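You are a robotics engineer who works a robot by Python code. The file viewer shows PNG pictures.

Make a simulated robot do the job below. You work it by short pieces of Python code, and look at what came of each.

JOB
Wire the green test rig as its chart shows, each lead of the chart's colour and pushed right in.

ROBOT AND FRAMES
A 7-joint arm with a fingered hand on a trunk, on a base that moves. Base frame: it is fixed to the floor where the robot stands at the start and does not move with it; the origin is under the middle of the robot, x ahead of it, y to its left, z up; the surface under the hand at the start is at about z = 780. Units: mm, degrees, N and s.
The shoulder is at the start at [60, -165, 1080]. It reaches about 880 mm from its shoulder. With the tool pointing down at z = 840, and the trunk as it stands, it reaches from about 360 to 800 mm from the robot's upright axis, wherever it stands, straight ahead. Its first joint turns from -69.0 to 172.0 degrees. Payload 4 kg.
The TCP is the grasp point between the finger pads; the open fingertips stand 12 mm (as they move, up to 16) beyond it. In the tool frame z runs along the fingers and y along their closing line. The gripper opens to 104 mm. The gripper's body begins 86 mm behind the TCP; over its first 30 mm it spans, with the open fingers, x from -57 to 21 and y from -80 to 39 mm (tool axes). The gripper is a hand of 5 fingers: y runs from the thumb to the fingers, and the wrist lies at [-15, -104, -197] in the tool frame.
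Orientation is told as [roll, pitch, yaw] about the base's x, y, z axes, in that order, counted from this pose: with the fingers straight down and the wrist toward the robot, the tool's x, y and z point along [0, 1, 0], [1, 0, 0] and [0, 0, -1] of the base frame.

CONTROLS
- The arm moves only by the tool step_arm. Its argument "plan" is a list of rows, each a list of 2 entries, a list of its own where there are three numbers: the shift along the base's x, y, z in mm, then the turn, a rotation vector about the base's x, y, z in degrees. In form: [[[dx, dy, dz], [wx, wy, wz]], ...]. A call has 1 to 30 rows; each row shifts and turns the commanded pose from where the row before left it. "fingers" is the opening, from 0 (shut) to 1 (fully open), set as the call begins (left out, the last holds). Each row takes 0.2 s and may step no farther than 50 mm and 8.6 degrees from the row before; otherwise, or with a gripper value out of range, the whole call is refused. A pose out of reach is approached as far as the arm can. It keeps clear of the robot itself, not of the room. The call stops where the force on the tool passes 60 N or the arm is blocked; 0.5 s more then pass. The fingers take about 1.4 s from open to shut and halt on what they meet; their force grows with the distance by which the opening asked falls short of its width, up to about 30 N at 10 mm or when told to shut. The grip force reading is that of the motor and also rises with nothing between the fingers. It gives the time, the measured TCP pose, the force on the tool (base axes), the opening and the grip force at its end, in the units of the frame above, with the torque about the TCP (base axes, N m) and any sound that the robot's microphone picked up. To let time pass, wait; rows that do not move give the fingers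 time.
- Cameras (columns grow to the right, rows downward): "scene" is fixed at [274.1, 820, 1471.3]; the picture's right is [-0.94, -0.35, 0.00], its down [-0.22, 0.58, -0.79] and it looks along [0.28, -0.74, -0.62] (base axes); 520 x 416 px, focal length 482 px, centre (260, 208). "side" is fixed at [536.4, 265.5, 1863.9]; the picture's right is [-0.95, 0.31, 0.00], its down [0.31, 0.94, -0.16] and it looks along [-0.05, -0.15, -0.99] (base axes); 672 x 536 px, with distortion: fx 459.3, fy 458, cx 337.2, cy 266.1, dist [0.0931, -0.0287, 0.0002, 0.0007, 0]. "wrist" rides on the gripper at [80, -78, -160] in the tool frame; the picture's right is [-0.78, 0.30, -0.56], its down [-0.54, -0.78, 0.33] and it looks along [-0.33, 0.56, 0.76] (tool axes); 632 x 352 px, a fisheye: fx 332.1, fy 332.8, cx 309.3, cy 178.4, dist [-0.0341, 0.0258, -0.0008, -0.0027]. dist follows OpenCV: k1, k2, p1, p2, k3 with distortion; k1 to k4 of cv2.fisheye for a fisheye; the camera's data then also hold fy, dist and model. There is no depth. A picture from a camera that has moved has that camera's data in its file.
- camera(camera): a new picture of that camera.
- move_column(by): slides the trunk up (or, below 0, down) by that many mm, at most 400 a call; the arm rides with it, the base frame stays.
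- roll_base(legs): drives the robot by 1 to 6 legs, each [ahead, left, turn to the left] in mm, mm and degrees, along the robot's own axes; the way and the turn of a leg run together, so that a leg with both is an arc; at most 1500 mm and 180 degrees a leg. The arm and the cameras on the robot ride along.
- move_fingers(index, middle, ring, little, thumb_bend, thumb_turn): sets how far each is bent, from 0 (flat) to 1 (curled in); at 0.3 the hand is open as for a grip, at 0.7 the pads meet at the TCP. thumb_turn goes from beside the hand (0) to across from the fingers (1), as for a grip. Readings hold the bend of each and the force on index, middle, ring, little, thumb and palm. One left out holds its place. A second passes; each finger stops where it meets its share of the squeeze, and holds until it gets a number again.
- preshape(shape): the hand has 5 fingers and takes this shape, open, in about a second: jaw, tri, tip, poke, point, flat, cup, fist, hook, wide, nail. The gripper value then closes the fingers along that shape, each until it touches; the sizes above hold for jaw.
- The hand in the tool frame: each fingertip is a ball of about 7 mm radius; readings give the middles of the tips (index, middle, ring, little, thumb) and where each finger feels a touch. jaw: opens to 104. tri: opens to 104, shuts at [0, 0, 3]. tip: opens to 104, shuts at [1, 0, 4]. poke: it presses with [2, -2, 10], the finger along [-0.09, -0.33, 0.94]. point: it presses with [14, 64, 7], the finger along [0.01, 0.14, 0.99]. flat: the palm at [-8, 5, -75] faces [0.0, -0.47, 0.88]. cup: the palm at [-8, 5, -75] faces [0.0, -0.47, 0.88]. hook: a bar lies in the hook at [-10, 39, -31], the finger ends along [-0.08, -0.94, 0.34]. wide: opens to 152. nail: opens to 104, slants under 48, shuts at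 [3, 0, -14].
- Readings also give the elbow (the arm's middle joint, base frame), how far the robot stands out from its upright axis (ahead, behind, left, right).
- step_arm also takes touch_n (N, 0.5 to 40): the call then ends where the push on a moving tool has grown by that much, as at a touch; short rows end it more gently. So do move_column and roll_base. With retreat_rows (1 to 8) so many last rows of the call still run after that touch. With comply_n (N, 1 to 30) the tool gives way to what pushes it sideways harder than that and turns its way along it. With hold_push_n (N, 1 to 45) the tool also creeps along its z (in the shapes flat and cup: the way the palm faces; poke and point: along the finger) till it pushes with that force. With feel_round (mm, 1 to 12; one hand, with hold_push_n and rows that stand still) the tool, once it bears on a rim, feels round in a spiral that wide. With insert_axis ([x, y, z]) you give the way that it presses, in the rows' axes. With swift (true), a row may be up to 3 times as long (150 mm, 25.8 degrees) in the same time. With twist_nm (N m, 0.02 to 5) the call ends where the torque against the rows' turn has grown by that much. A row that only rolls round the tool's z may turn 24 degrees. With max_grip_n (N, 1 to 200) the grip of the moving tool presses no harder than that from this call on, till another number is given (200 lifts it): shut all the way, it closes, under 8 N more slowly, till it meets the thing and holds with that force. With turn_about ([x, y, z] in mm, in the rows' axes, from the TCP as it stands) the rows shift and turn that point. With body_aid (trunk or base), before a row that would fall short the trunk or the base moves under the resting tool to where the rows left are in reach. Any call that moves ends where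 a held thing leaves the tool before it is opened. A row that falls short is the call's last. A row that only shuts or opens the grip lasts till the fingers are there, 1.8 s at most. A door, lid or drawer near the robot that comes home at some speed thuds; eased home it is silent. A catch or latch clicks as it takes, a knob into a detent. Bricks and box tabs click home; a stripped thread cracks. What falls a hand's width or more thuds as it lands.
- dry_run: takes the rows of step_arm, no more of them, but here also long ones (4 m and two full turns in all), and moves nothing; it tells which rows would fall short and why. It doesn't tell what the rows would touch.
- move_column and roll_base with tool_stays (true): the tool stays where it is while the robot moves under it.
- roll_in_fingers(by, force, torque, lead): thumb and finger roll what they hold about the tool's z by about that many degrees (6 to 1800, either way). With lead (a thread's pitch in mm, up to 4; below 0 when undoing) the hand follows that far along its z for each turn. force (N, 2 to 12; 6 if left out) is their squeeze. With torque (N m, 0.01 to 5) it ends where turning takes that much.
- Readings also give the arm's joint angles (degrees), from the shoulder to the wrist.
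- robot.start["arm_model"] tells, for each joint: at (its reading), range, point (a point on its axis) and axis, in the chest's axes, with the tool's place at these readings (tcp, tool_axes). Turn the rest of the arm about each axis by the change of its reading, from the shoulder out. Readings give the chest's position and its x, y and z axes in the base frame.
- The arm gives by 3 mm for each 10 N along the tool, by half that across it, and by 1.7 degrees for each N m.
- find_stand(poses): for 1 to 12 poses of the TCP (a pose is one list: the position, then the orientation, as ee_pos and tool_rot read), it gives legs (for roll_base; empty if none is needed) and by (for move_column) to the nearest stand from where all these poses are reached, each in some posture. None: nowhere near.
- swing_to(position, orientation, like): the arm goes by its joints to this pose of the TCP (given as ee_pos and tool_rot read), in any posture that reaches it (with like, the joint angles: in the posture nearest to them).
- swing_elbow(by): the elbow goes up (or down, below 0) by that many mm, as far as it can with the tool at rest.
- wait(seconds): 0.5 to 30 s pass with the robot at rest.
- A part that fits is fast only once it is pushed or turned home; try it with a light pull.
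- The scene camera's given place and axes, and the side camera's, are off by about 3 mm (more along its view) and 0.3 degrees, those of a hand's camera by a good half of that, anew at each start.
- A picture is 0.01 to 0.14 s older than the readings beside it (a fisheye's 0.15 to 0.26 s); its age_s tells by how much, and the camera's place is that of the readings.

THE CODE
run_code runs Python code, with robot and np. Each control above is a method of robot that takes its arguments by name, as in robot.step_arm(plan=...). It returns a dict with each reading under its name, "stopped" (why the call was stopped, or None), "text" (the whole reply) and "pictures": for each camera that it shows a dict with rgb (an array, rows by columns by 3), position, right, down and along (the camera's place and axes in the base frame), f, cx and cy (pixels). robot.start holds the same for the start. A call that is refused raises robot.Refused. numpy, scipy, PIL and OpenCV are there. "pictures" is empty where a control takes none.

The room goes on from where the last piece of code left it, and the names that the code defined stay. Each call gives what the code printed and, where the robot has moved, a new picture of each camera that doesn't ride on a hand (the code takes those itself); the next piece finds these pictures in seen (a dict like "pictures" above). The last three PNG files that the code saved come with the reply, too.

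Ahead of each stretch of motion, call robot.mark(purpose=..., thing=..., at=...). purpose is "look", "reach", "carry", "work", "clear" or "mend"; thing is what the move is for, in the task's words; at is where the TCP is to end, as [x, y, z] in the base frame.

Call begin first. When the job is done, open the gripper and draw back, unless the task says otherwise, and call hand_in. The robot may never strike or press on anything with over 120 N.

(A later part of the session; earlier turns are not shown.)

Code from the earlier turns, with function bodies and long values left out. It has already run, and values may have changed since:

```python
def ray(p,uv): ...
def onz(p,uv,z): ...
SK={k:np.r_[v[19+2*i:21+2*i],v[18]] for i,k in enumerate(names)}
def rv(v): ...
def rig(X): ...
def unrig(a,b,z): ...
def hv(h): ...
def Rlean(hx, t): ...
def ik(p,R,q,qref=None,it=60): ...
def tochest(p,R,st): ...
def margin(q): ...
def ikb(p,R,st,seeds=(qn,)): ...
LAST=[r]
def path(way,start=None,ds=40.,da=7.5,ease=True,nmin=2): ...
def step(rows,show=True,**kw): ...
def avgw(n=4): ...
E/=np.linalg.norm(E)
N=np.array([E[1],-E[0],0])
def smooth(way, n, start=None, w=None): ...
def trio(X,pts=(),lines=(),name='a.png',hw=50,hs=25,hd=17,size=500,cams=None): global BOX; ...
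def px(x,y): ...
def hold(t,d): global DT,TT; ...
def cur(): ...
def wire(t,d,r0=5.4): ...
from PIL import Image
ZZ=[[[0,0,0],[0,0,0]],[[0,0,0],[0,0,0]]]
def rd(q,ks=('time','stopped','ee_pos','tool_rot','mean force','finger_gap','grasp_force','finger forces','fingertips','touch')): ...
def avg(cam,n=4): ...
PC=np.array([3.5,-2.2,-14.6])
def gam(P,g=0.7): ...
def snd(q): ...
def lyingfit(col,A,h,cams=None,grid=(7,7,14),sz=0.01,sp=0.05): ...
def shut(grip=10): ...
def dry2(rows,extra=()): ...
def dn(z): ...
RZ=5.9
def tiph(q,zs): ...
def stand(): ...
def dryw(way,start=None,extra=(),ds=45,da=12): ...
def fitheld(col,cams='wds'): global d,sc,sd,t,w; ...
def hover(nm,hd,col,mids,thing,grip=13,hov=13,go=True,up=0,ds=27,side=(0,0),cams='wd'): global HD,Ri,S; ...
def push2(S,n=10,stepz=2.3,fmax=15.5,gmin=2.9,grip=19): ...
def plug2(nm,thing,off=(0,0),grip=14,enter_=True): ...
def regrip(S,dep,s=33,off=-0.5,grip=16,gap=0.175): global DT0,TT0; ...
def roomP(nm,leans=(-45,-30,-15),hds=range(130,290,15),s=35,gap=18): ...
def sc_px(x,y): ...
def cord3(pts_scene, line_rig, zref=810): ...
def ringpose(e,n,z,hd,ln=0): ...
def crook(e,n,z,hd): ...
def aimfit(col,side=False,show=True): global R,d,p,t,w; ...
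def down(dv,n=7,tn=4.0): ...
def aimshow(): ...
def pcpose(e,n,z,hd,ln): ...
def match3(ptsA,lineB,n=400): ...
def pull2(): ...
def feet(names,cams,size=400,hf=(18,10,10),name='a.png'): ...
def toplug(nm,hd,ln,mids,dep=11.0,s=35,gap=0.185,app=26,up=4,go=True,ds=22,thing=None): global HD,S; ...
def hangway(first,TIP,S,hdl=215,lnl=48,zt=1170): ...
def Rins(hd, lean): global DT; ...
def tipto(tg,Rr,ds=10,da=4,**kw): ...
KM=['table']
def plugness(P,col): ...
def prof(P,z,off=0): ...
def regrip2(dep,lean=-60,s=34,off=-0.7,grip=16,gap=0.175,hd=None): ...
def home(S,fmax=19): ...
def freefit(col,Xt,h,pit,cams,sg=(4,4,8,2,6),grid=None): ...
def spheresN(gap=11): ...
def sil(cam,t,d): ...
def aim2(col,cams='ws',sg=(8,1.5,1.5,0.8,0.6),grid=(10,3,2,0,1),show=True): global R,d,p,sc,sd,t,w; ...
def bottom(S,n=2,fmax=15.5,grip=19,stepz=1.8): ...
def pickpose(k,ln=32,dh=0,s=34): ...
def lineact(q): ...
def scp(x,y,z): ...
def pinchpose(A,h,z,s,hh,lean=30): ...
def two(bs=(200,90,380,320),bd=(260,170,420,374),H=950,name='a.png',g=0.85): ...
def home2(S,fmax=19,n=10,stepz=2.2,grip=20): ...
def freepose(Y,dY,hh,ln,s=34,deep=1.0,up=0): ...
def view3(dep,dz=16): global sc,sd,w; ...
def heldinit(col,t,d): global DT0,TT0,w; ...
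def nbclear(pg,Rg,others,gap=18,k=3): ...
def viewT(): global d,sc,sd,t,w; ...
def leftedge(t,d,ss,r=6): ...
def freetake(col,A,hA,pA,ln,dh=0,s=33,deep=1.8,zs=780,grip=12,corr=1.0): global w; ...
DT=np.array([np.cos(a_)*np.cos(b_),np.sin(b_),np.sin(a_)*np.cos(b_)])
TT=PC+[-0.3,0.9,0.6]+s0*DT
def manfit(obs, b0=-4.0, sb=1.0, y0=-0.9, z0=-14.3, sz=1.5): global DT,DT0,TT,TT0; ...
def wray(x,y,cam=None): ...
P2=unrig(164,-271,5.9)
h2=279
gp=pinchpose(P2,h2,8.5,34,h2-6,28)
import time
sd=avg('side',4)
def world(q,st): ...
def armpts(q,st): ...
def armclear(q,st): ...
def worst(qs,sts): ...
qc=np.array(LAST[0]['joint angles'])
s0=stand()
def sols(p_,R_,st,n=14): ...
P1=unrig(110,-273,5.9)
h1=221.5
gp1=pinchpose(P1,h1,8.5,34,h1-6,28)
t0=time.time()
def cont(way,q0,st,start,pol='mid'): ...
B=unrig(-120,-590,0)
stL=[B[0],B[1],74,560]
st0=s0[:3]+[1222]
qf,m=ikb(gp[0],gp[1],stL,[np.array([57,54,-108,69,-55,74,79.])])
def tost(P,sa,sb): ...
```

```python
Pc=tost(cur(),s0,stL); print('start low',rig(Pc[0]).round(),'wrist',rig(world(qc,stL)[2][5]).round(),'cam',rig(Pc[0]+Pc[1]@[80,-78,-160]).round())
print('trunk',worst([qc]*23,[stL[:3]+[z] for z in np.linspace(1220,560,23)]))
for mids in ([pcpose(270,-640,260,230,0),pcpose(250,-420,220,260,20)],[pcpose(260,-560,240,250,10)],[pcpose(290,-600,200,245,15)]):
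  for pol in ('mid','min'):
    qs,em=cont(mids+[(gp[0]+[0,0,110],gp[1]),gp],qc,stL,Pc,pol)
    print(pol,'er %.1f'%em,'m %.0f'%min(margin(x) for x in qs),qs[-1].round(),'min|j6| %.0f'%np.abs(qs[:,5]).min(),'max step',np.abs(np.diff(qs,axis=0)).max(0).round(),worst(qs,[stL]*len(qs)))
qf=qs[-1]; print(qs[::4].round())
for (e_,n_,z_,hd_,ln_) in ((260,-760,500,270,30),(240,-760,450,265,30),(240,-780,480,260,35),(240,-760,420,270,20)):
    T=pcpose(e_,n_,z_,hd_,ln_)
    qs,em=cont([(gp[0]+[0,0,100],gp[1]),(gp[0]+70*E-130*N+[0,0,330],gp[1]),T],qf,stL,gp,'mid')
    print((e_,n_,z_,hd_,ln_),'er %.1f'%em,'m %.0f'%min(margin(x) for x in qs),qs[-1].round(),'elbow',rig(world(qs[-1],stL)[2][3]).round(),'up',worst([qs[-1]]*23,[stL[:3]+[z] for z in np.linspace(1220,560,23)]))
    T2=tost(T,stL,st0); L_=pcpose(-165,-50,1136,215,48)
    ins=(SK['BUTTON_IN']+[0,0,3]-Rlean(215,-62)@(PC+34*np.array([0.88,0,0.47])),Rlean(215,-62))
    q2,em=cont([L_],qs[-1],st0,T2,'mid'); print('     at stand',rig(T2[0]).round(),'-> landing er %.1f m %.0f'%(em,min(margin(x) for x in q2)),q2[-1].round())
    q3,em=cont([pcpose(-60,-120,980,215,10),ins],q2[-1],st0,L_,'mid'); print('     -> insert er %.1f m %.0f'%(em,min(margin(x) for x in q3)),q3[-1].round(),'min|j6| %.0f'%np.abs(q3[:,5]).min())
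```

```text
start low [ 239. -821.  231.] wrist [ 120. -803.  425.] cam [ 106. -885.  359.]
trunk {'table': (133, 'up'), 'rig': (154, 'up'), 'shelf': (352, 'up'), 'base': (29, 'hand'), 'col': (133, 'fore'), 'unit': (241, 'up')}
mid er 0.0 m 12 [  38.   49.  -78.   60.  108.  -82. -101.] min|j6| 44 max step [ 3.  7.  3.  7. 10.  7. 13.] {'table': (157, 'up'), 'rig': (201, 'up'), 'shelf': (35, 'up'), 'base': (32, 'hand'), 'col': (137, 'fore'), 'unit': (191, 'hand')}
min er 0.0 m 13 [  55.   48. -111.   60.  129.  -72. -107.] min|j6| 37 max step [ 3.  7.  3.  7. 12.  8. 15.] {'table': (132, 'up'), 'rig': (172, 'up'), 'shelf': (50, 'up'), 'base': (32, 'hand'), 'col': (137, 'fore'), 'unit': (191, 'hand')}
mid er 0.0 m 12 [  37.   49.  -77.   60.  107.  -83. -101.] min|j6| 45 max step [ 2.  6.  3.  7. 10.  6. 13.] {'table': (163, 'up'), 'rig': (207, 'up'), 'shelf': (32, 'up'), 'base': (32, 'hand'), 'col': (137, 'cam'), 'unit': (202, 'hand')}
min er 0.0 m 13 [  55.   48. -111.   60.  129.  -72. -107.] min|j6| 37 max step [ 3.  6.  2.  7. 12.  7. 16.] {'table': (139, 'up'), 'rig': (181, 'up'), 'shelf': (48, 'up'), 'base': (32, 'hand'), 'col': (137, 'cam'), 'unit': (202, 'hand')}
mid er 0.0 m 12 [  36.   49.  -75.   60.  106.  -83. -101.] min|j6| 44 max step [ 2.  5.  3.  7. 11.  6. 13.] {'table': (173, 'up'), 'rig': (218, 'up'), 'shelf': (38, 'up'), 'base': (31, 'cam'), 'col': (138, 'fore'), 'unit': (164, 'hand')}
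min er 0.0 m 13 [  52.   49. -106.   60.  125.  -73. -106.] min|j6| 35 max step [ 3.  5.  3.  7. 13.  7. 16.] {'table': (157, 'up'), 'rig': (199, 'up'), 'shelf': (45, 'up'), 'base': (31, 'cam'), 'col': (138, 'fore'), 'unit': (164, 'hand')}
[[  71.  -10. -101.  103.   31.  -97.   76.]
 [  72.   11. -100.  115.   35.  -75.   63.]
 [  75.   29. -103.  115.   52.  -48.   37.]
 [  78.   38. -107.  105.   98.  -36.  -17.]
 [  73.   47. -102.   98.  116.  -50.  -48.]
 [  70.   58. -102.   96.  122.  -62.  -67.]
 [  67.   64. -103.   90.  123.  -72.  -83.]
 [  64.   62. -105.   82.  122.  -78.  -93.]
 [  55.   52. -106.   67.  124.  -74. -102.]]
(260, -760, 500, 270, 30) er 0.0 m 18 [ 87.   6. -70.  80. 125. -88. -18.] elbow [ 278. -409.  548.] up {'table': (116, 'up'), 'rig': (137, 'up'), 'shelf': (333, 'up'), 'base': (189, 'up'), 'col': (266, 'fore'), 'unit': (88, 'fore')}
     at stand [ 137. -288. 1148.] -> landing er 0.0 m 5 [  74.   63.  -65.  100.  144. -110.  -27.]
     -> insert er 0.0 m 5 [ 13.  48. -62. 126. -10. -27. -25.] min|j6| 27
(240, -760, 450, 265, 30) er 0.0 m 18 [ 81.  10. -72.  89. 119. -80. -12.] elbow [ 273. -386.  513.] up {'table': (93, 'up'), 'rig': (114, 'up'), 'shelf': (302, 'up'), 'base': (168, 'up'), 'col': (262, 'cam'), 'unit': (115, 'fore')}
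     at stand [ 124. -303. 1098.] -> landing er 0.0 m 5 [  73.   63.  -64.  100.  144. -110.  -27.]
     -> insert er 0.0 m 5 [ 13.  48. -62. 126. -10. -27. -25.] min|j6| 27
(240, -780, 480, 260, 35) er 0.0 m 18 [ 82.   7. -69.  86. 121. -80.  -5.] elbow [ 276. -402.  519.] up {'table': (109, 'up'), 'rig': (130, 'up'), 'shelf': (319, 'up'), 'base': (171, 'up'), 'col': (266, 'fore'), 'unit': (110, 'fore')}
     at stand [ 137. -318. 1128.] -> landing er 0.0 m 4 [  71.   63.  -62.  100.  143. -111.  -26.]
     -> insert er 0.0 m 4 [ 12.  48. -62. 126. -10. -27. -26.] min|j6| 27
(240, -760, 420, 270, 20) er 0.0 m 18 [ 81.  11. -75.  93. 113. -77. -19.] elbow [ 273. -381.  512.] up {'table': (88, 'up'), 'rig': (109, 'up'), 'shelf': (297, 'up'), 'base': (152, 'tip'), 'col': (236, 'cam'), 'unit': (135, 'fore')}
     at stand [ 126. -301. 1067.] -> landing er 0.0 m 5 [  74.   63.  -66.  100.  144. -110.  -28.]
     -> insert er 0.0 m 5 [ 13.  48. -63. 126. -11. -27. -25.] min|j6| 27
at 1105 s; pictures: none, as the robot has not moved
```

```python
for (e_,n_,hd,zc) in ((-120,-590,74,600),(-150,-590,74,600),(-150,-590,66,600),(-130,-580,66,620),(-160,-570,62,600),(-180,-560,62,580)):
    B=unrig(e_,n_,0); stL=[B[0],B[1],hd,zc]; Pc=tost(cur(),s0,stL)
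    for pol in ('mid','min'):
        qs,em=cont([pcpose(270,-540,210,245,12),(gp[0]+[0,0,80],gp[1]),gp],qc,stL,Pc,pol)
        print((e_,n_,hd,zc),pol,'er %.1f'%em,qs[-1].round(),'elb',rig(world(qs[-1],stL)[2][3]).round(),{k:v[0] for k,v in worst(qs,[stL]*len(qs)).items()})
for nm,uv,z in (('can base',(1150,655),0),('can top',(1178,662),150),('red cloth',(1205,560),0),('thin leads',(1215,835),0),('washer',(1122,826),0)):
    print(nm,rig(onz(sd,np.array([uv])/2,z)[0]).round())
```

```text
(-120, -590, 74, 600) mid er 0.0 [  35.   42.  -75.   48.  105.  -83. -107.] elb [  96. -213.  386.] {'table': 138, 'rig': 182, 'shelf': 51, 'base': 64, 'col': 138, 'unit': 194}
(-120, -590, 74, 600) min er 0.0 [  50.   41. -112.   48.  133.  -72. -113.] elb [ 141. -216.  424.] {'table': 102, 'rig': 145, 'shelf': 72, 'base': 64, 'col': 138, 'unit': 194}
(-150, -590, 74, 600) mid er 0.0 [  38.   36.  -74.   37.  104.  -86. -111.] elb [  91. -241.  380.] {'table': 141, 'rig': 185, 'shelf': 65, 'base': 64, 'col': 138, 'unit': 199}
(-150, -590, 74, 600) min er 0.0 [  49.   36. -108.   37.  132.  -78. -115.] elb [ 122. -242.  409.] {'table': 107, 'rig': 150, 'shelf': 79, 'base': 64, 'col': 138, 'unit': 199}
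(-150, -590, 66, 600) mid er 0.0 [  44.   25.  -78.   26.  101.  -89. -115.] elb [  90. -267.  374.] {'table': 148, 'rig': 193, 'shelf': 73, 'base': 32, 'col': 138, 'unit': 197}
(-150, -590, 66, 600) min er 0.0 [  50.   24. -105.   26.  125.  -84. -117.] elb [ 106. -266.  391.] {'table': 123, 'rig': 167, 'shelf': 76, 'base': 53, 'col': 138, 'unit': 197}
(-130, -580, 66, 620) mid er 0.0 [  41.   25.  -78.   29.  100.  -87. -114.] elb [  97. -256.  384.] {'table': 129, 'rig': 174, 'shelf': 62, 'base': 37, 'col': 138, 'unit': 193}
(-130, -580, 66, 620) min er 0.0 [  48.   25. -108.   29.  127.  -80. -117.] elb [ 118. -255.  404.] {'table': 102, 'rig': 146, 'shelf': 71, 'base': 60, 'col': 138, 'unit': 193}
(-160, -570, 62, 600) mid er 0.0 [  47.   12.  -80.   11.   99.  -91. -120.] elb [  96. -296.  374.] {'table': 145, 'rig': 190, 'shelf': 72, 'base': 34, 'col': 138, 'unit': 199}
(-160, -570, 62, 600) min er 0.0 [  49.   12. -103.   11.  121.  -89. -120.] elb [  99. -296.  377.] {'table': 128, 'rig': 172, 'shelf': 68, 'base': 39, 'col': 138, 'unit': 199}
(-180, -560, 62, 580) mid er 0.0 [  49.   13.  -81.   15.  100.  -93. -116.] elb [  83. -280.  363.] {'table': 156, 'rig': 201, 'shelf': 70, 'base': 32, 'col': 138, 'unit': 199}
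(-180, -560, 62, 580) min er 0.0 [  51.   13. -100.   15.  118.  -90. -116.] elb [  87. -279.  369.] {'table': 144, 'rig': 189, 'shelf': 64, 'base': 40, 'col': 138, 'unit': 199}
can base [  -2. -982.    0.]
can top [  14. -954.  150.]
red cloth [ -186. -1110.     0.]
thin leads [  336. -1056.     0.]
washer [ 318. -888.    0.]
at 1105 s; pictures: none, as the robot has not moved
```

```python
import types
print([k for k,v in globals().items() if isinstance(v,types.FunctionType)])
def arc(sa,sb):
    th=np.radians(sb[2]-sa[2]); D=(rv([0,0,sa[2]]).T@np.array([sb[0]-sa[0],sb[1]-sa[1],0]))[:2]
    V=np.eye(2) if abs(th)<1e-6 else np.array([[np.sin(th),-(1-np.cos(th))],[1-np.cos(th),np.sin(th)]])/th
    v=np.linalg.solve(V,D); sts=[]
    for u in np.linspace(0.001,1,11):
        a=th*u+1e-9; d_=np.array([[np.sin(a),-(1-np.cos(a))],[1-np.cos(a),np.sin(a)]])/a@(v*u); X=rv([0,0,sa[2]])@np.r_[d_,0]
        sts.append([sa[0]+X[0],sa[1]+X[1],sa[2]+np.degrees(a),sa[3]])
    return [float(v[0]),float(v[1]),float(np.degrees(th))],sts
def based(X,st):
    b=np.abs((rv([0,0,st[2]]).T@(np.r_[X[:2],0]-[st[0],st[1],0]))[:2])-140; return np.linalg.norm(np.maximum(b,0))-100
B=unrig(-140,-590,0); stL=[B[0],B[1],74,600]
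leg,sts=arc(s0,stL); print(leg)
for s_ in sts: print(rig([s_[0],s_[1],0])[:2].round(),'%.0f'%s_[2],'lead %.0f'%min(based(P1,s_),based(P2,s_),based(unrig(213,-294,0),s_)),'can %.0f'%(based(unrig(-2,-982,0),s_)-45))
print(worst([qc]*len(sts),sts))
```

```text
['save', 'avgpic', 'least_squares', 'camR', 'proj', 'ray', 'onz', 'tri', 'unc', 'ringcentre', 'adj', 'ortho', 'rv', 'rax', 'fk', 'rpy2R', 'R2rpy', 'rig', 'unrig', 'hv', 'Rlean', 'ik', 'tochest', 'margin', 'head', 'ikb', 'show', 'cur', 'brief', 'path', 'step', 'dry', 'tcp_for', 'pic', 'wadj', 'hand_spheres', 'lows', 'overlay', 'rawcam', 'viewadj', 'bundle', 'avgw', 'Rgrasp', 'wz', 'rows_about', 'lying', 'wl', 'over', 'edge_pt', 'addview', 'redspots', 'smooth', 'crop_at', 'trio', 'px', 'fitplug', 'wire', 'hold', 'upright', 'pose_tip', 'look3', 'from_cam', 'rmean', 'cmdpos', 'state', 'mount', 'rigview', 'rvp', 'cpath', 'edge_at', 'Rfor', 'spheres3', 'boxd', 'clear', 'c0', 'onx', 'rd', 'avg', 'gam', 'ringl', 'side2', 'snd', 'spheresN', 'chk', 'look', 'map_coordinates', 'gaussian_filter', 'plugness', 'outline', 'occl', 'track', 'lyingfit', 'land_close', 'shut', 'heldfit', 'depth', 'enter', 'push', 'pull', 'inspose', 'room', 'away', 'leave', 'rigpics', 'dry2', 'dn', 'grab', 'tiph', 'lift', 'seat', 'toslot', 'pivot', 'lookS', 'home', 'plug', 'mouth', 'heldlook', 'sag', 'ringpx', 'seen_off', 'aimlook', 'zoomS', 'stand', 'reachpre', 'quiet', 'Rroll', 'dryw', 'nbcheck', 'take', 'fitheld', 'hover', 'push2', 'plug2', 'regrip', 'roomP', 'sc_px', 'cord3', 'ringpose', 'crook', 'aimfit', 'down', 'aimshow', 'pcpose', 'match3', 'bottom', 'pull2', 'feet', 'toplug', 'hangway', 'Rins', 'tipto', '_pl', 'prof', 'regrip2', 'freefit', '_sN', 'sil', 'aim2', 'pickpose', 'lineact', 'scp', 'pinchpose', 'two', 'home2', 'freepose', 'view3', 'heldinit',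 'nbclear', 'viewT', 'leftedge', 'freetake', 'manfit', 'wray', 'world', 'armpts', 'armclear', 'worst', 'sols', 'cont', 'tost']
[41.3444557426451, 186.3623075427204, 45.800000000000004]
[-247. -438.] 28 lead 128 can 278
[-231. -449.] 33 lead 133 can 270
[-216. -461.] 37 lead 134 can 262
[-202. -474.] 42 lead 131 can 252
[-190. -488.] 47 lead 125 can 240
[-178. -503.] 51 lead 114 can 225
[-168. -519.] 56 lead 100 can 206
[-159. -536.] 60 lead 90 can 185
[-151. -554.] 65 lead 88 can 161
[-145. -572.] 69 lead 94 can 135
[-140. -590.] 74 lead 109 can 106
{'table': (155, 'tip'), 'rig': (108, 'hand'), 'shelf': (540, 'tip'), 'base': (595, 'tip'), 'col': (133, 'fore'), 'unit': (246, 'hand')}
at 1105 s; pictures: none, as the robot has not moved
```

```python
robot.mark(purpose='mend',thing='red lead that fell on the floor',at=tost(cur(),s0,stL[:3]+[s0[3]])[0].tolist())
q=robot.roll_base(legs=[leg]); LAST[0]=q; rd(q,('time','stopped','ee_pos','robot x, y, heading','chest position','elbow','wrist_force')); print(rig([*q['robot x, y, heading'][:2],0]))
w=avgw(3); Image.fromarray(gam(w,0.8)['rgb']).resize((1264,704),Image.LANCZOS).save('b.png')
```

```text
time 1107.8; stopped None; ee_pos [-144.3, 669.4, 889.8]; robot x, y, heading [-25.5, 260.8, 74.0]; chest position [-24.4, 264.6, 1218.8]; elbow [157.0, 597.2, 1104.0]; wrist_force [-0.7, 0.2, 0.2]
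[-141.13 -586.52    0.  ]
at 1108 s; pictures: scene, side, b.png
```

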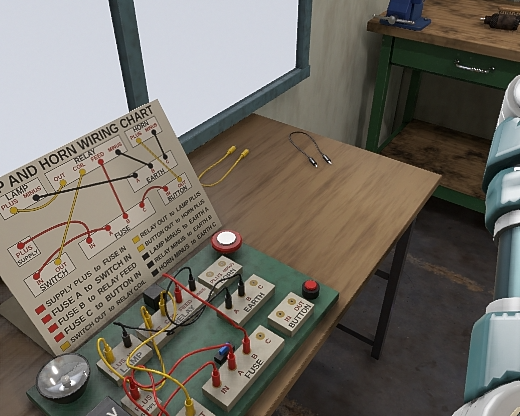

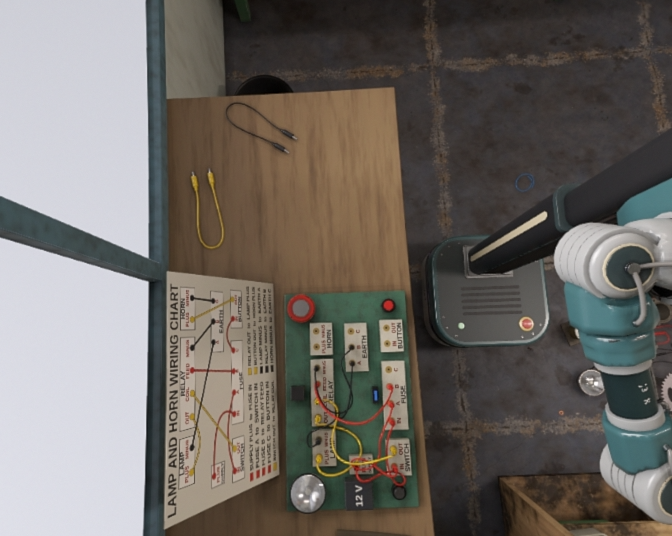

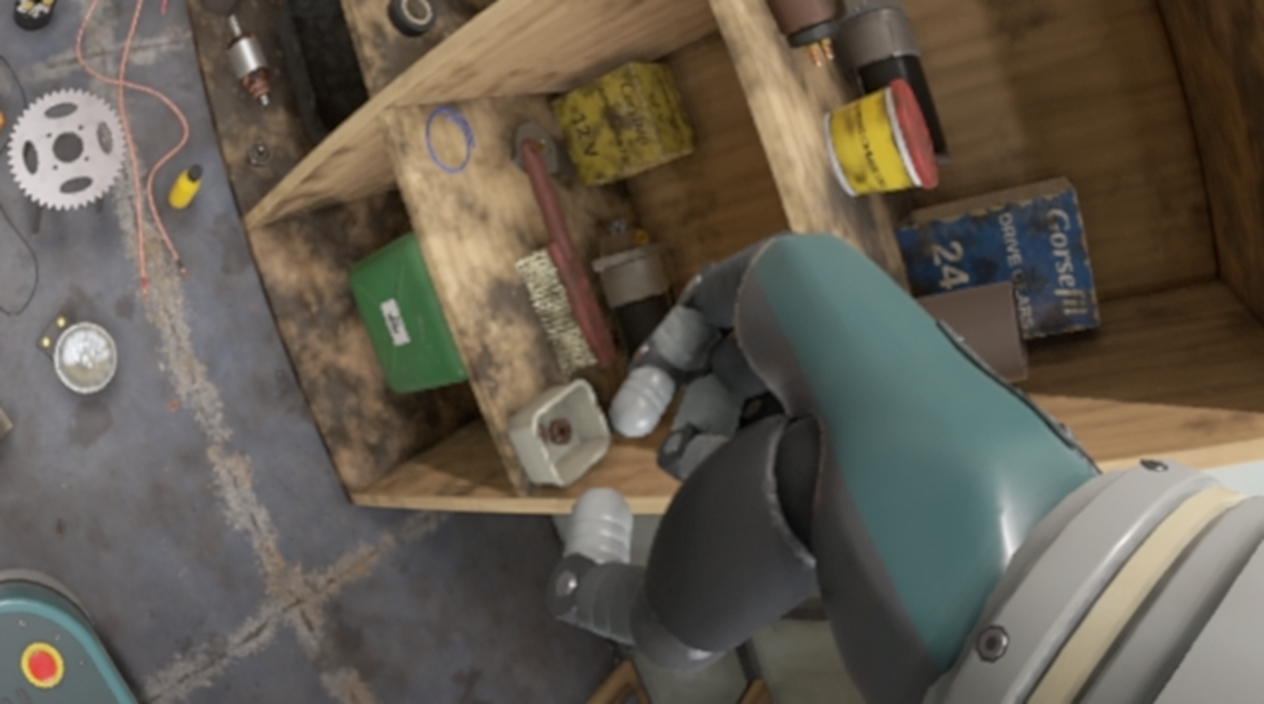

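```python
sd=avg('side',2)
def tri2(obs):
    A=np.zeros((3,3)); b=np.zeros(3)
    for cam,uv in obs:
        d_=ray(cam,np.array([uv],float))[0]; d_/=np.linalg.norm(d_); M=np.eye(3)-np.outer(d_,d_); A+=M; b+=M@cam['position']
    return np.linalg.solve(A,b)
print('stop button',rig(tri2([(sd,(526,324)),(w,(21.5,332.5))])),'lamp',rig(tri2([(sd,(592,383)),(w,(42.5,178))])))
p,R=cur(); robot.mark(purpose='mend',thing='red lead that fell on the floor',at=(p-[0,0,620]).tolist())
q=robot.move_column(by=-400); LAST[0]=q; rd(q,('time','stopped','ee_pos','chest position','elbow','wrist_force'))
w=avgw(2); Image.fromarray(gam(w,0.8)['rgb']).resize((1264,704),Image.LANCZOS).save('b.png')
```

```text
stop button [ -13.86 -698.18  244.76] lamp [ 205.46 -993.41   46.58]
time 1113.1; stopped None; ee_pos [-145.3, 668.9, 489.6]; chest position [-24.9, 264.0, 820.1]; elbow [155.6, 595.4, 710.3]; wrist_force [0.6, -0.1, -0.5]
at 1113 s; pictures: scene, side, b.png
```

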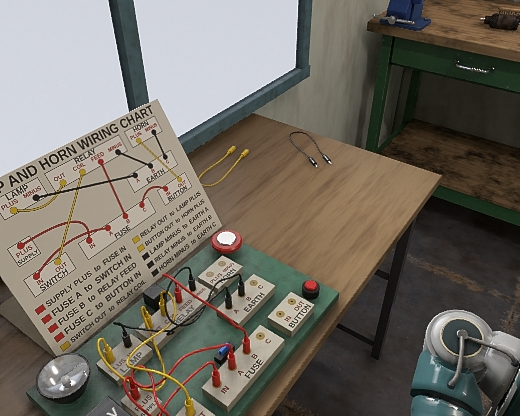

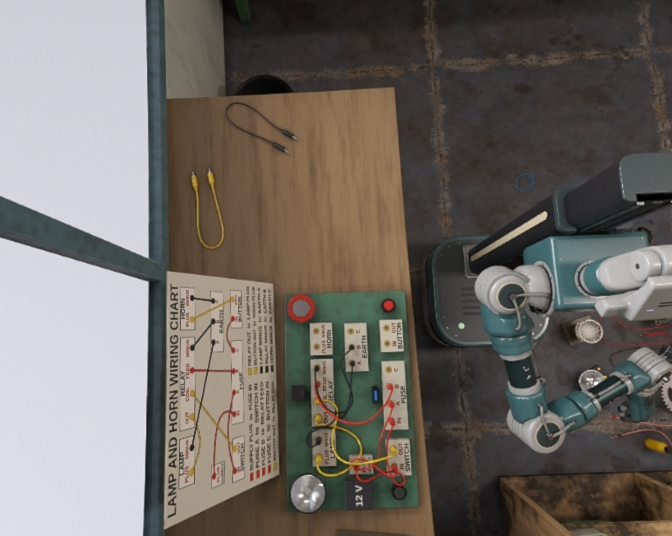

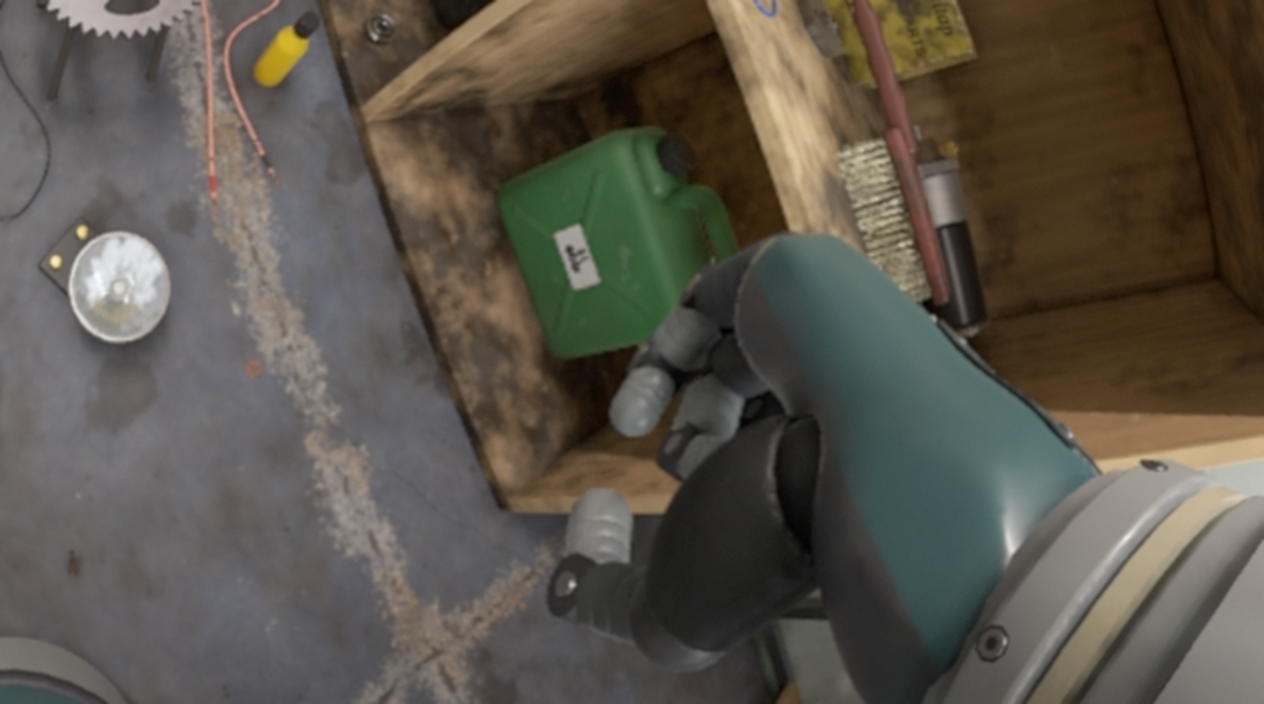

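```python
q=robot.move_column(by=-220); LAST[0]=q; rd(q,('time','stopped','ee_pos','chest position','elbow','wrist_force','joint angles'))
stL=stand(); qc=np.array(q['joint angles'])
way=[pcpose(270,-540,215,245,12),(gp[0]+15*E-35*N+[0,0,120],gp[1]),(gp[0]+[0,0,70],gp[1])]
ok,d_,n_=dryw(way,extra=[[[0,0,-70],[0,0,0]]]); print(ok,d_['text'][:900])
qs,em=cont(way,qc,stL,cur(),'min'); print(em,worst(qs,[stL]*len(qs)))
rows,poses=path(way,ds=42,da=7.6); print(len(rows))
```

```text
time 1116.4; stopped None; ee_pos [-147.2, 670.4, 269.6]; chest position [-25.5, 262.9, 597.9]; elbow [153.9, 595.9, 487.0]; wrist_force [-1.6, 0.6, 0.7]; joint angles [70.8, -10.8, -101.5, 103.4, 30.9, -98.4, 76.3]
True every row is in reach
fingertips at the last pose, as now bent (base frame): [[340.0, 497.0, 7.0], [360.0, 525.0, 31.0], [362.0, 543.0, 31.0], [362.0, 557.0, 32.0], [374.0, 501.0, 8.0]]
1.9516128486227503e-11 {'table': (107, 'up'), 'rig': (150, 'up'), 'shelf': (86, 'up'), 'base': (63, 'hand'), 'col': (137, 'fore'), 'unit': (198, 'hand')}
16
at 1116 s; pictures: scene, side
```

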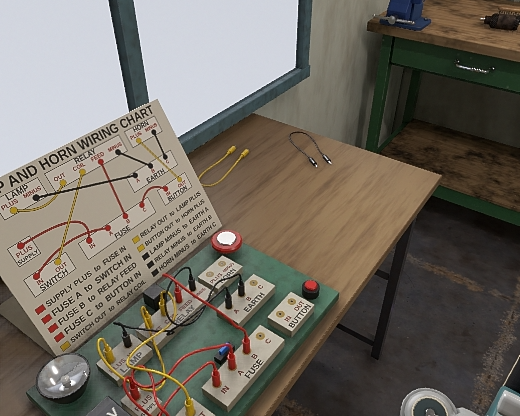

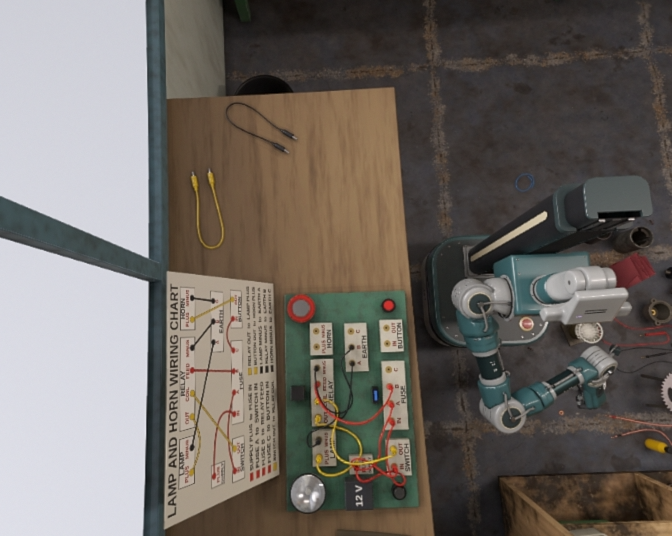

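```python
rows,poses=path(way,ds=36,da=6.5)
robot.mark(purpose='reach',thing='red lead on the floor',at=gp[0].tolist())
q=step(rows+ZZ,show=False); rd(q,('time','stopped','ee_pos','tool_rot','mean force','finger_gap','joint angles','elbow','chest position')); print('elbow',rig(q['elbow']))
w=avgw(4); Image.fromarray(gam(w,0.7)['rgb']).resize((1264,704),Image.LANCZOS).save('b.png')
trio(P2-26*hv(h2),lines=wire(P2,hv(h2),6),cams=(gam(w,0.7),),hw=70,size=700)
```

```text
time 1120.6; stopped None; ee_pos [359.9, 496.0, 64.9]; tool_rot [27.8, 0.0, -176.8]; mean force [0.07, -0.07, -0.13]; finger_gap 19.1; joint angles [53.1, 51.1, -99.5, 63.9, 120.7, -77.6, -101.1]; elbow [443.5, 376.5, 458.6]; chest position [-23.0, 262.1, 599.1]
elbow [ 101.52 -168.82  458.6 ]
at 1121 s; pictures: scene, side, b.png, a.png
```

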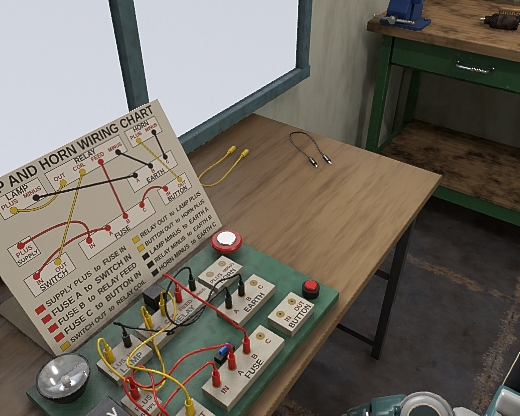

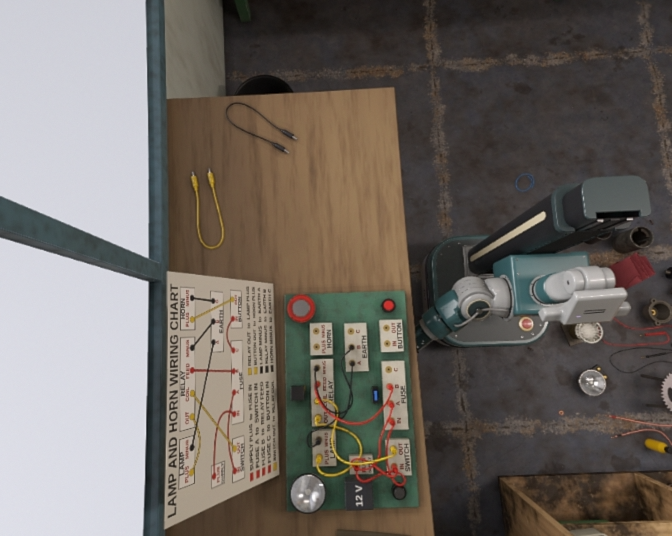

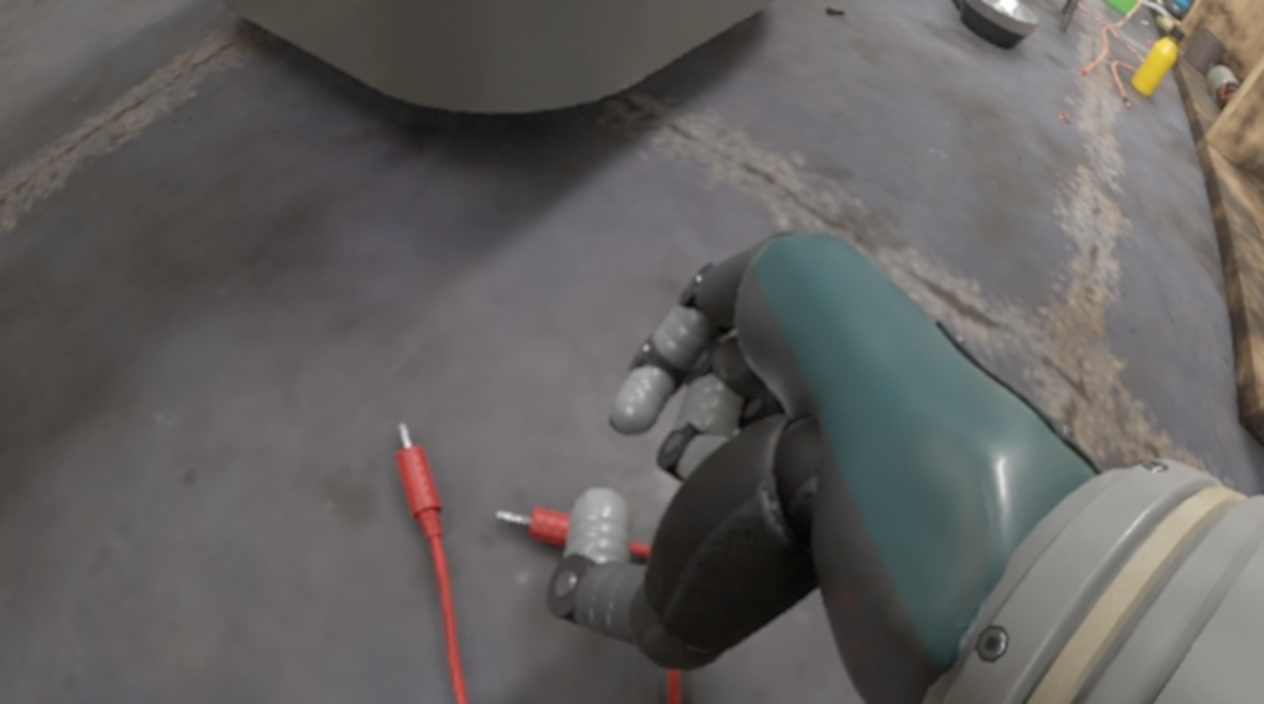

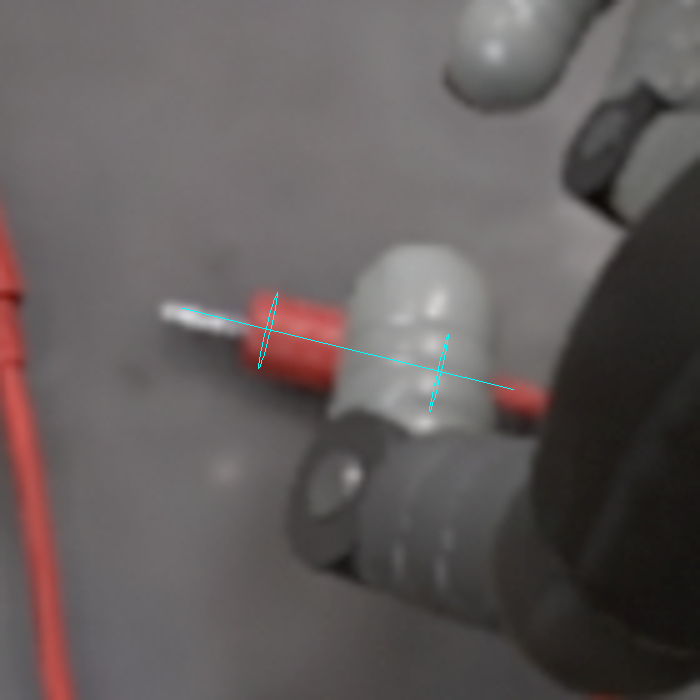

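```python
print(KM)
tipw=onz(w,np.array([px(165,309)[1]]),5.9)[0]; tl=onz(w,np.array([px(520,398)[1]]),5.9)[0]; print(tipw,P2,np.degrees(np.arctan2(*(tipw-tl)[[1,0]]))%360)
KM[0]='table'
A,h=lyingfit('R',tipw,h2-1,grid=(3,3,4)); print(A,h)
trio(A-26*hv(h),lines=wire(A,hv(h),6),cams=(gam(w,0.7),),hw=70,size=700)
```

```text
['bright']
[364.21 462.8    5.9 ] [362.96 465.14   5.9 ] 278.8388001273988
edges [14] rms 0.36 x [0.72 1.   2.21 0.   0.  ] sd [0.2  0.23 1.45 0.01 0.05] bias [-0.39]
[364.35 462.11   5.9 ] 280.2076712985573
at 1121 s; pictures: a.png
```

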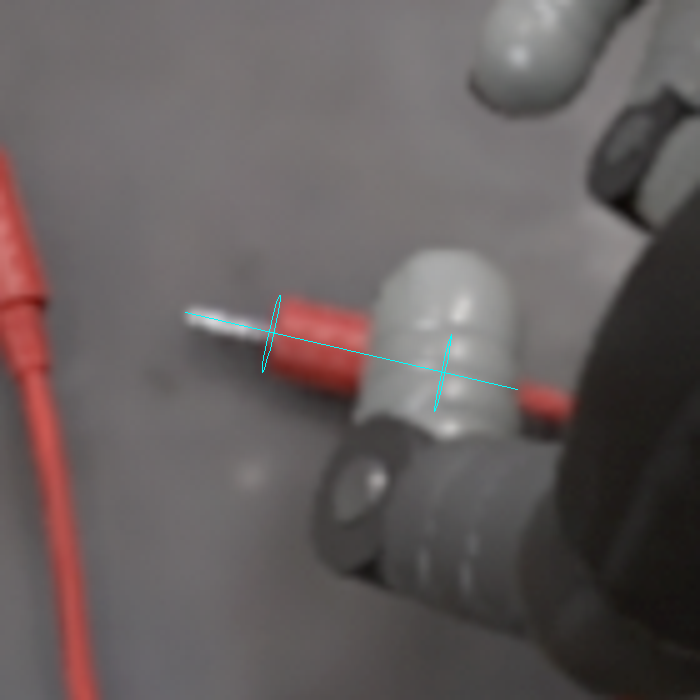

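```python
pg,Rg=pinchpose(A,h,8.5,34,h-6,28)
rows=smooth([(pg+[0,0,16],Rg)],4)
q=step(rows+ZZ,show=False); rd(q,('time','stopped','ee_pos','tool_rot','mean force','finger_gap','chest position'))
w=avgw(5); A,h=lyingfit('R',A,h,grid=(3,3,4)); print(A,h)
p,R=cur(); F=[p+R@np.array(f) for f in q['fingertips']]
trio(A-26*hv(h),lines=wire(A,hv(h),6),pts=[F[0],F[4]],cams=(gam(w,0.7),),hw=70,size=700)
```

```text
time 1122.4; stopped None; ee_pos [354.9, 493.4, 10.5]; tool_rot [28.5, -0.2, -175.9]; mean force [-0.21, -0.07, 0.08]; finger_gap 19.1; chest position [-23.0, 262.1, 598.7]
edges [19] rms 0.47 x [ 0.23 -0.48  0.78  0.    0.  ] sd [0.16 0.11 0.44 0.01 0.05] bias [-0.31]
[365.23 462.03   5.9 ] 280.9867913362161
at 1122 s; pictures: scene, side, a.png
```

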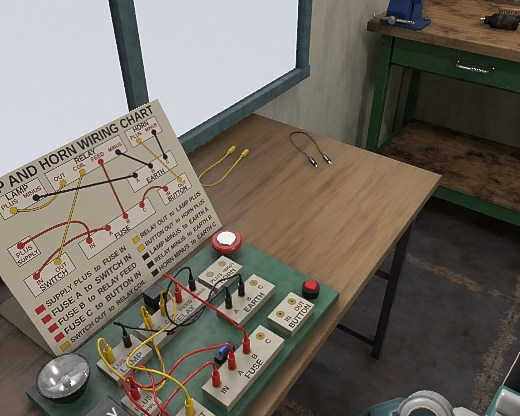

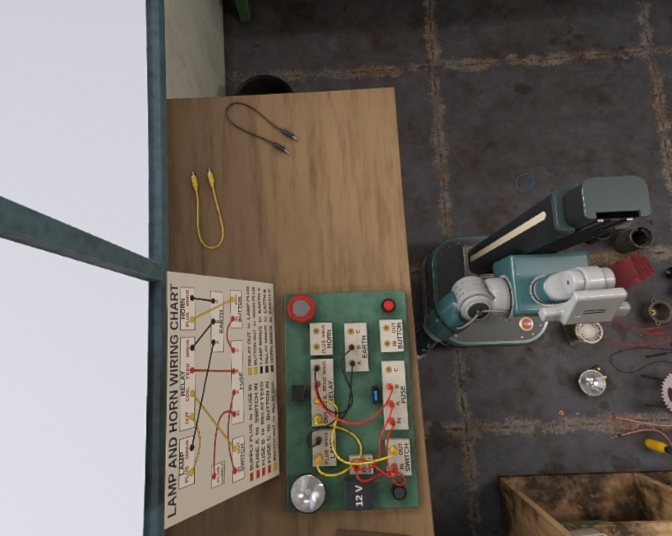

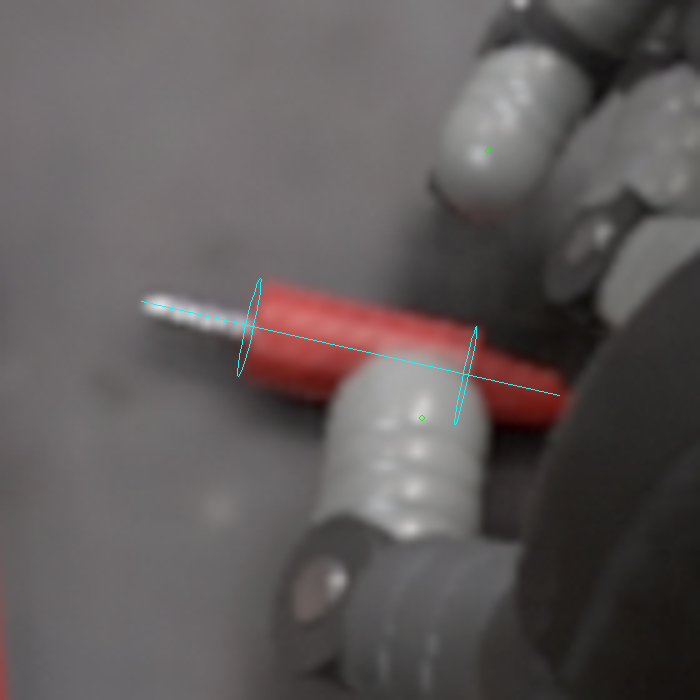

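```python
pg,Rg=pinchpose(A,h,9.5,33.5,h-6,28); p0,R0=cur()
robot.mark(purpose='reach',thing='red lead on the floor',at=pg.tolist())
rows=path([(np.r_[pg[:2],p0[2]*0.5+pg[2]*0.5],Rg),(pg,Rg)],start=(p0,R0),ds=5,da=3,ease=False)[0]
q=step(rows+dn(1.0)*6,touch_n=3.2,show=False); th=tiph(q,0); print('landed',q['stopped'],'tip heights',th,q['wrist_force'],q['finger forces'],q.get('touch'))
if max(q['finger forces'][1:4])<1.2 and np.mean(th)<11.2:
    q=shut(11); print('tips',tiph(q,0))
    p,R=cur(); G=p+R@PC; A=np.r_[G[:2],RZ]+33.5*hv(h)
    w=avgw(4); A,h=lyingfit('R',A,h,grid=(4,4,9),sz=0.3,sp=0.7); hold(A,hv(h)); print('TT',TT,'DT',DT,'s %.1f'%((TT-PC)@DT)); TT0,DT0=TT.copy(),DT.copy()
else: w=avgw(4)
p,R=cur(); F=[p+R@np.array(f) for f in LAST[0]['fingertips']]
trio(A-26*hv(h),lines=wire(A,hv(h),6),pts=[F[0],F[4]],cams=(gam(w,0.7),),hw=70,size=700)
```

```text
landed stopped in row 8: the force on the tool changed by as much as was asked; the commanded pose now lies on the row's line, as far along as the tool got tip heights [7.6, 7.6] [0.1, 0.7, 0.1] [0.0, 0.1, 0.0, 0.0, 0.0, 0.0] None
ee_pos [360.3, 489.9, -8.6]; mean force [-0.31, 0.43, 2.81]; finger_gap 6.7; grasp_force 10.9; finger forces [10.0, 0.0, 0.1, 0.0, 9.9, 0.0]; fingertips [[3.7, 9.2, -13.9], [-8.6, -2.0, -57.4], [-24.7, -4.0, -65.4], [-37.2, -5.5, -71.0], [3.0, -11.3, -16.2]]; touch [[2.7, 4.9, -12.9], None, None, None, [3.0, -7.8, -12.8]]
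tips [5.4, 7.1]
edges [18] rms 0.58 x [-1.66 -0.31 -2.43  0.    0.01] sd [0.16 0.17 0.53 0.3  0.7 ] bias [-0.37]
TT [31.34 -4.64  0.64] DT [ 0.88 -0.06  0.47] s 31.8
at 1127 s; pictures: scene, side, a.png
```

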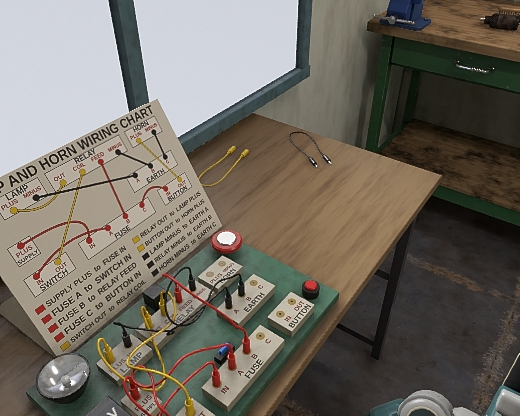

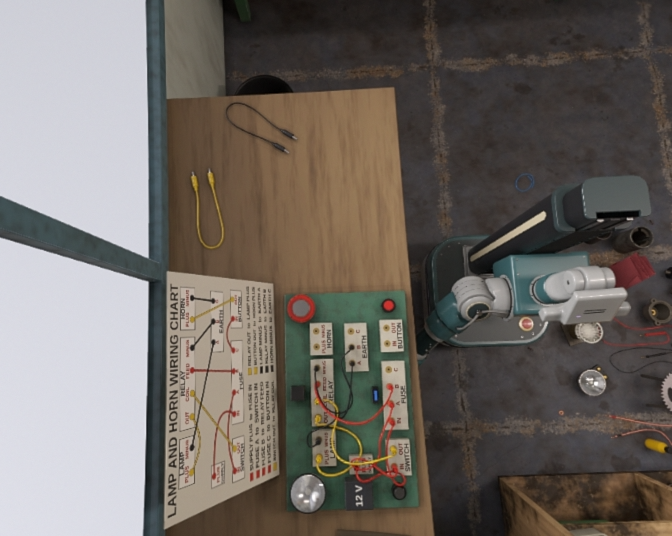

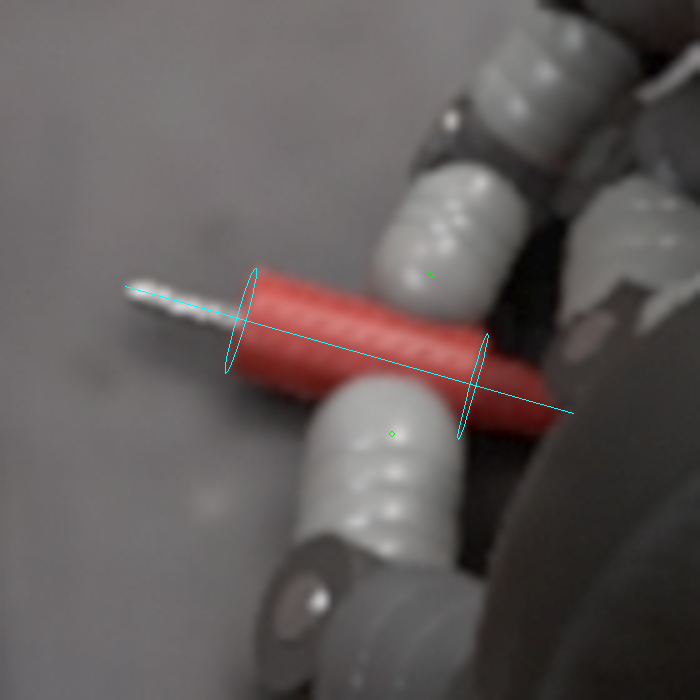

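```python
p,R=cur(); stL=stand(); qf=np.array(LAST[0]['joint angles'])
T=pcpose(225,-755,550,268,32)
way=[(p+[0,0,30],R),(p+20*E-45*N+[0,0,130],R),(p+60*E-190*N+[0,0,370],Rlean(272,32)),T]
for pol in ('min','mid'):
    qs,em=cont(way,qf,stL,(p,R),pol); print(pol,em,qs[-1].round(),'m %.0f'%min(margin(x) for x in qs),worst(qs,[stL]*len(qs)),'elbow',rig(world(qs[-1],stL)[2][3]).round())
ok,d_,n_=dryw(way); print(ok,d_['text'][:600])
```

```text
min 4.2177043582274296e-13 [ 98.  10. -85.  83. 141. -78. -21.] m 23 {'table': (71, 'up'), 'rig': (116, 'up'), 'shelf': (81, 'up'), 'base': (89, 'hand'), 'col': (263, 'fore'), 'unit': (106, 'fore')} elbow [ 252. -385.  651.]
mid 4.53803804369935e-13 [ 86.   7. -68.  83. 125. -87. -12.] m 20 {'table': (122, 'up'), 'rig': (166, 'up'), 'shelf': (73, 'up'), 'base': (88, 'fore'), 'col': (260, 'fore'), 'unit': (106, 'fore')} elbow [ 257. -401.  585.]
True every row is in reach
fingertips at the last pose, as now bent (base frame): [[-97.0, 658.0, 550.0], [-85.0, 691.0, 581.0], [-82.0, 709.0, 578.0], [-80.0, 723.0, 577.0], [-76.0, 659.0, 551.0]]
at 1127 s; pictures: scene, side
```

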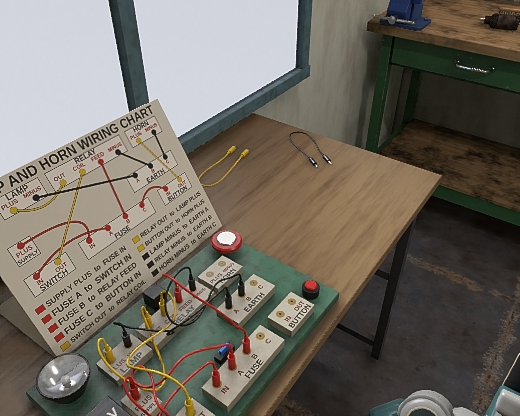

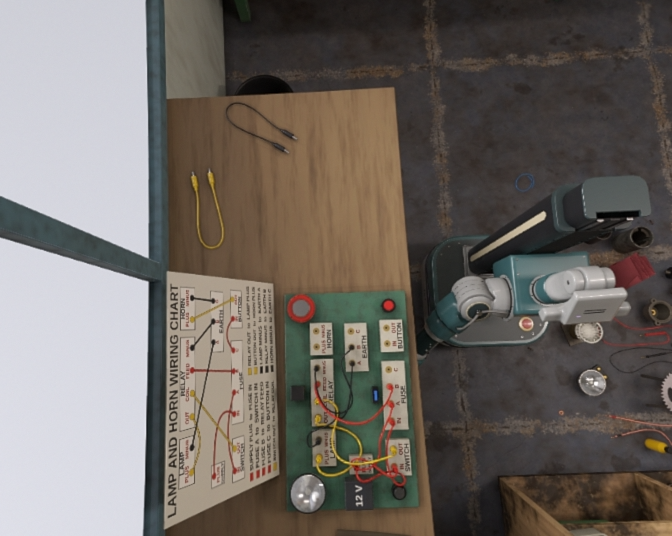

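```python
way=[(p+[0,0,30],R),(p+20*E-45*N+[0,0,115],R),(p+60*E-215*N+[0,0,305],Rlean(272,32)),T]
qs,em=cont(way,qf,stL,(p,R),'min'); print(worst(qs,[stL]*len(qs)))
rows=smooth(way,28,w=0.85); print(len(rows),[round(float(np.linalg.norm(r_[0]))) for r_ in rows])
if dry2(rows):
    robot.mark(purpose='carry',thing='red lead from the floor',at=T[0].tolist())
    q=step(rows+ZZ,show=False); rd(q,('time','stopped','ee_pos','tool_rot','mean force','finger_gap','grasp_force','finger forces','touch','joint angles','elbow','chest position')); print('elbow',rig(q['elbow']),snd(q))
w=avgw(3); Image.fromarray(gam(w,0.7)['rgb']).resize((1264,704),Image.LANCZOS).save('b.png')
```

```text
{'table': (94, 'up'), 'rig': (139, 'up'), 'shelf': (85, 'up'), 'base': (89, 'hand'), 'col': (263, 'fore'), 'unit': (103, 'fore')}
28 [4, 5, 8, 10, 14, 18, 25, 31, 34, 38, 43, 46, 48, 49, 48, 47, 45, 42, 39, 34, 29, 24, 19, 15, 11, 8, 5, 4]
time 1133.5; stopped None; ee_pos [-88.3, 654.7, 537.9]; tool_rot [32.2, -0.1, 178.2]; mean force [0.13, -0.02, -0.37]; finger_gap 6.1; grasp_force 10.7; finger forces [8.8, 0.1, 0.0, 0.1, 8.2, 0.0]; touch [[2.7, 4.6, -11.6], None, None, None, [3.2, -6.8, -13.1]]; joint angles [97.7, 9.7, -82.9, 83.5, 139.4, -78.2, -19.4]; elbow [277.5, 583.0, 644.4]; chest position [-25.5, 263.5, 597.7]
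elbow [ 253.15 -386.1   644.4 ] []
at 1135 s; pictures: scene, side, b.png
```

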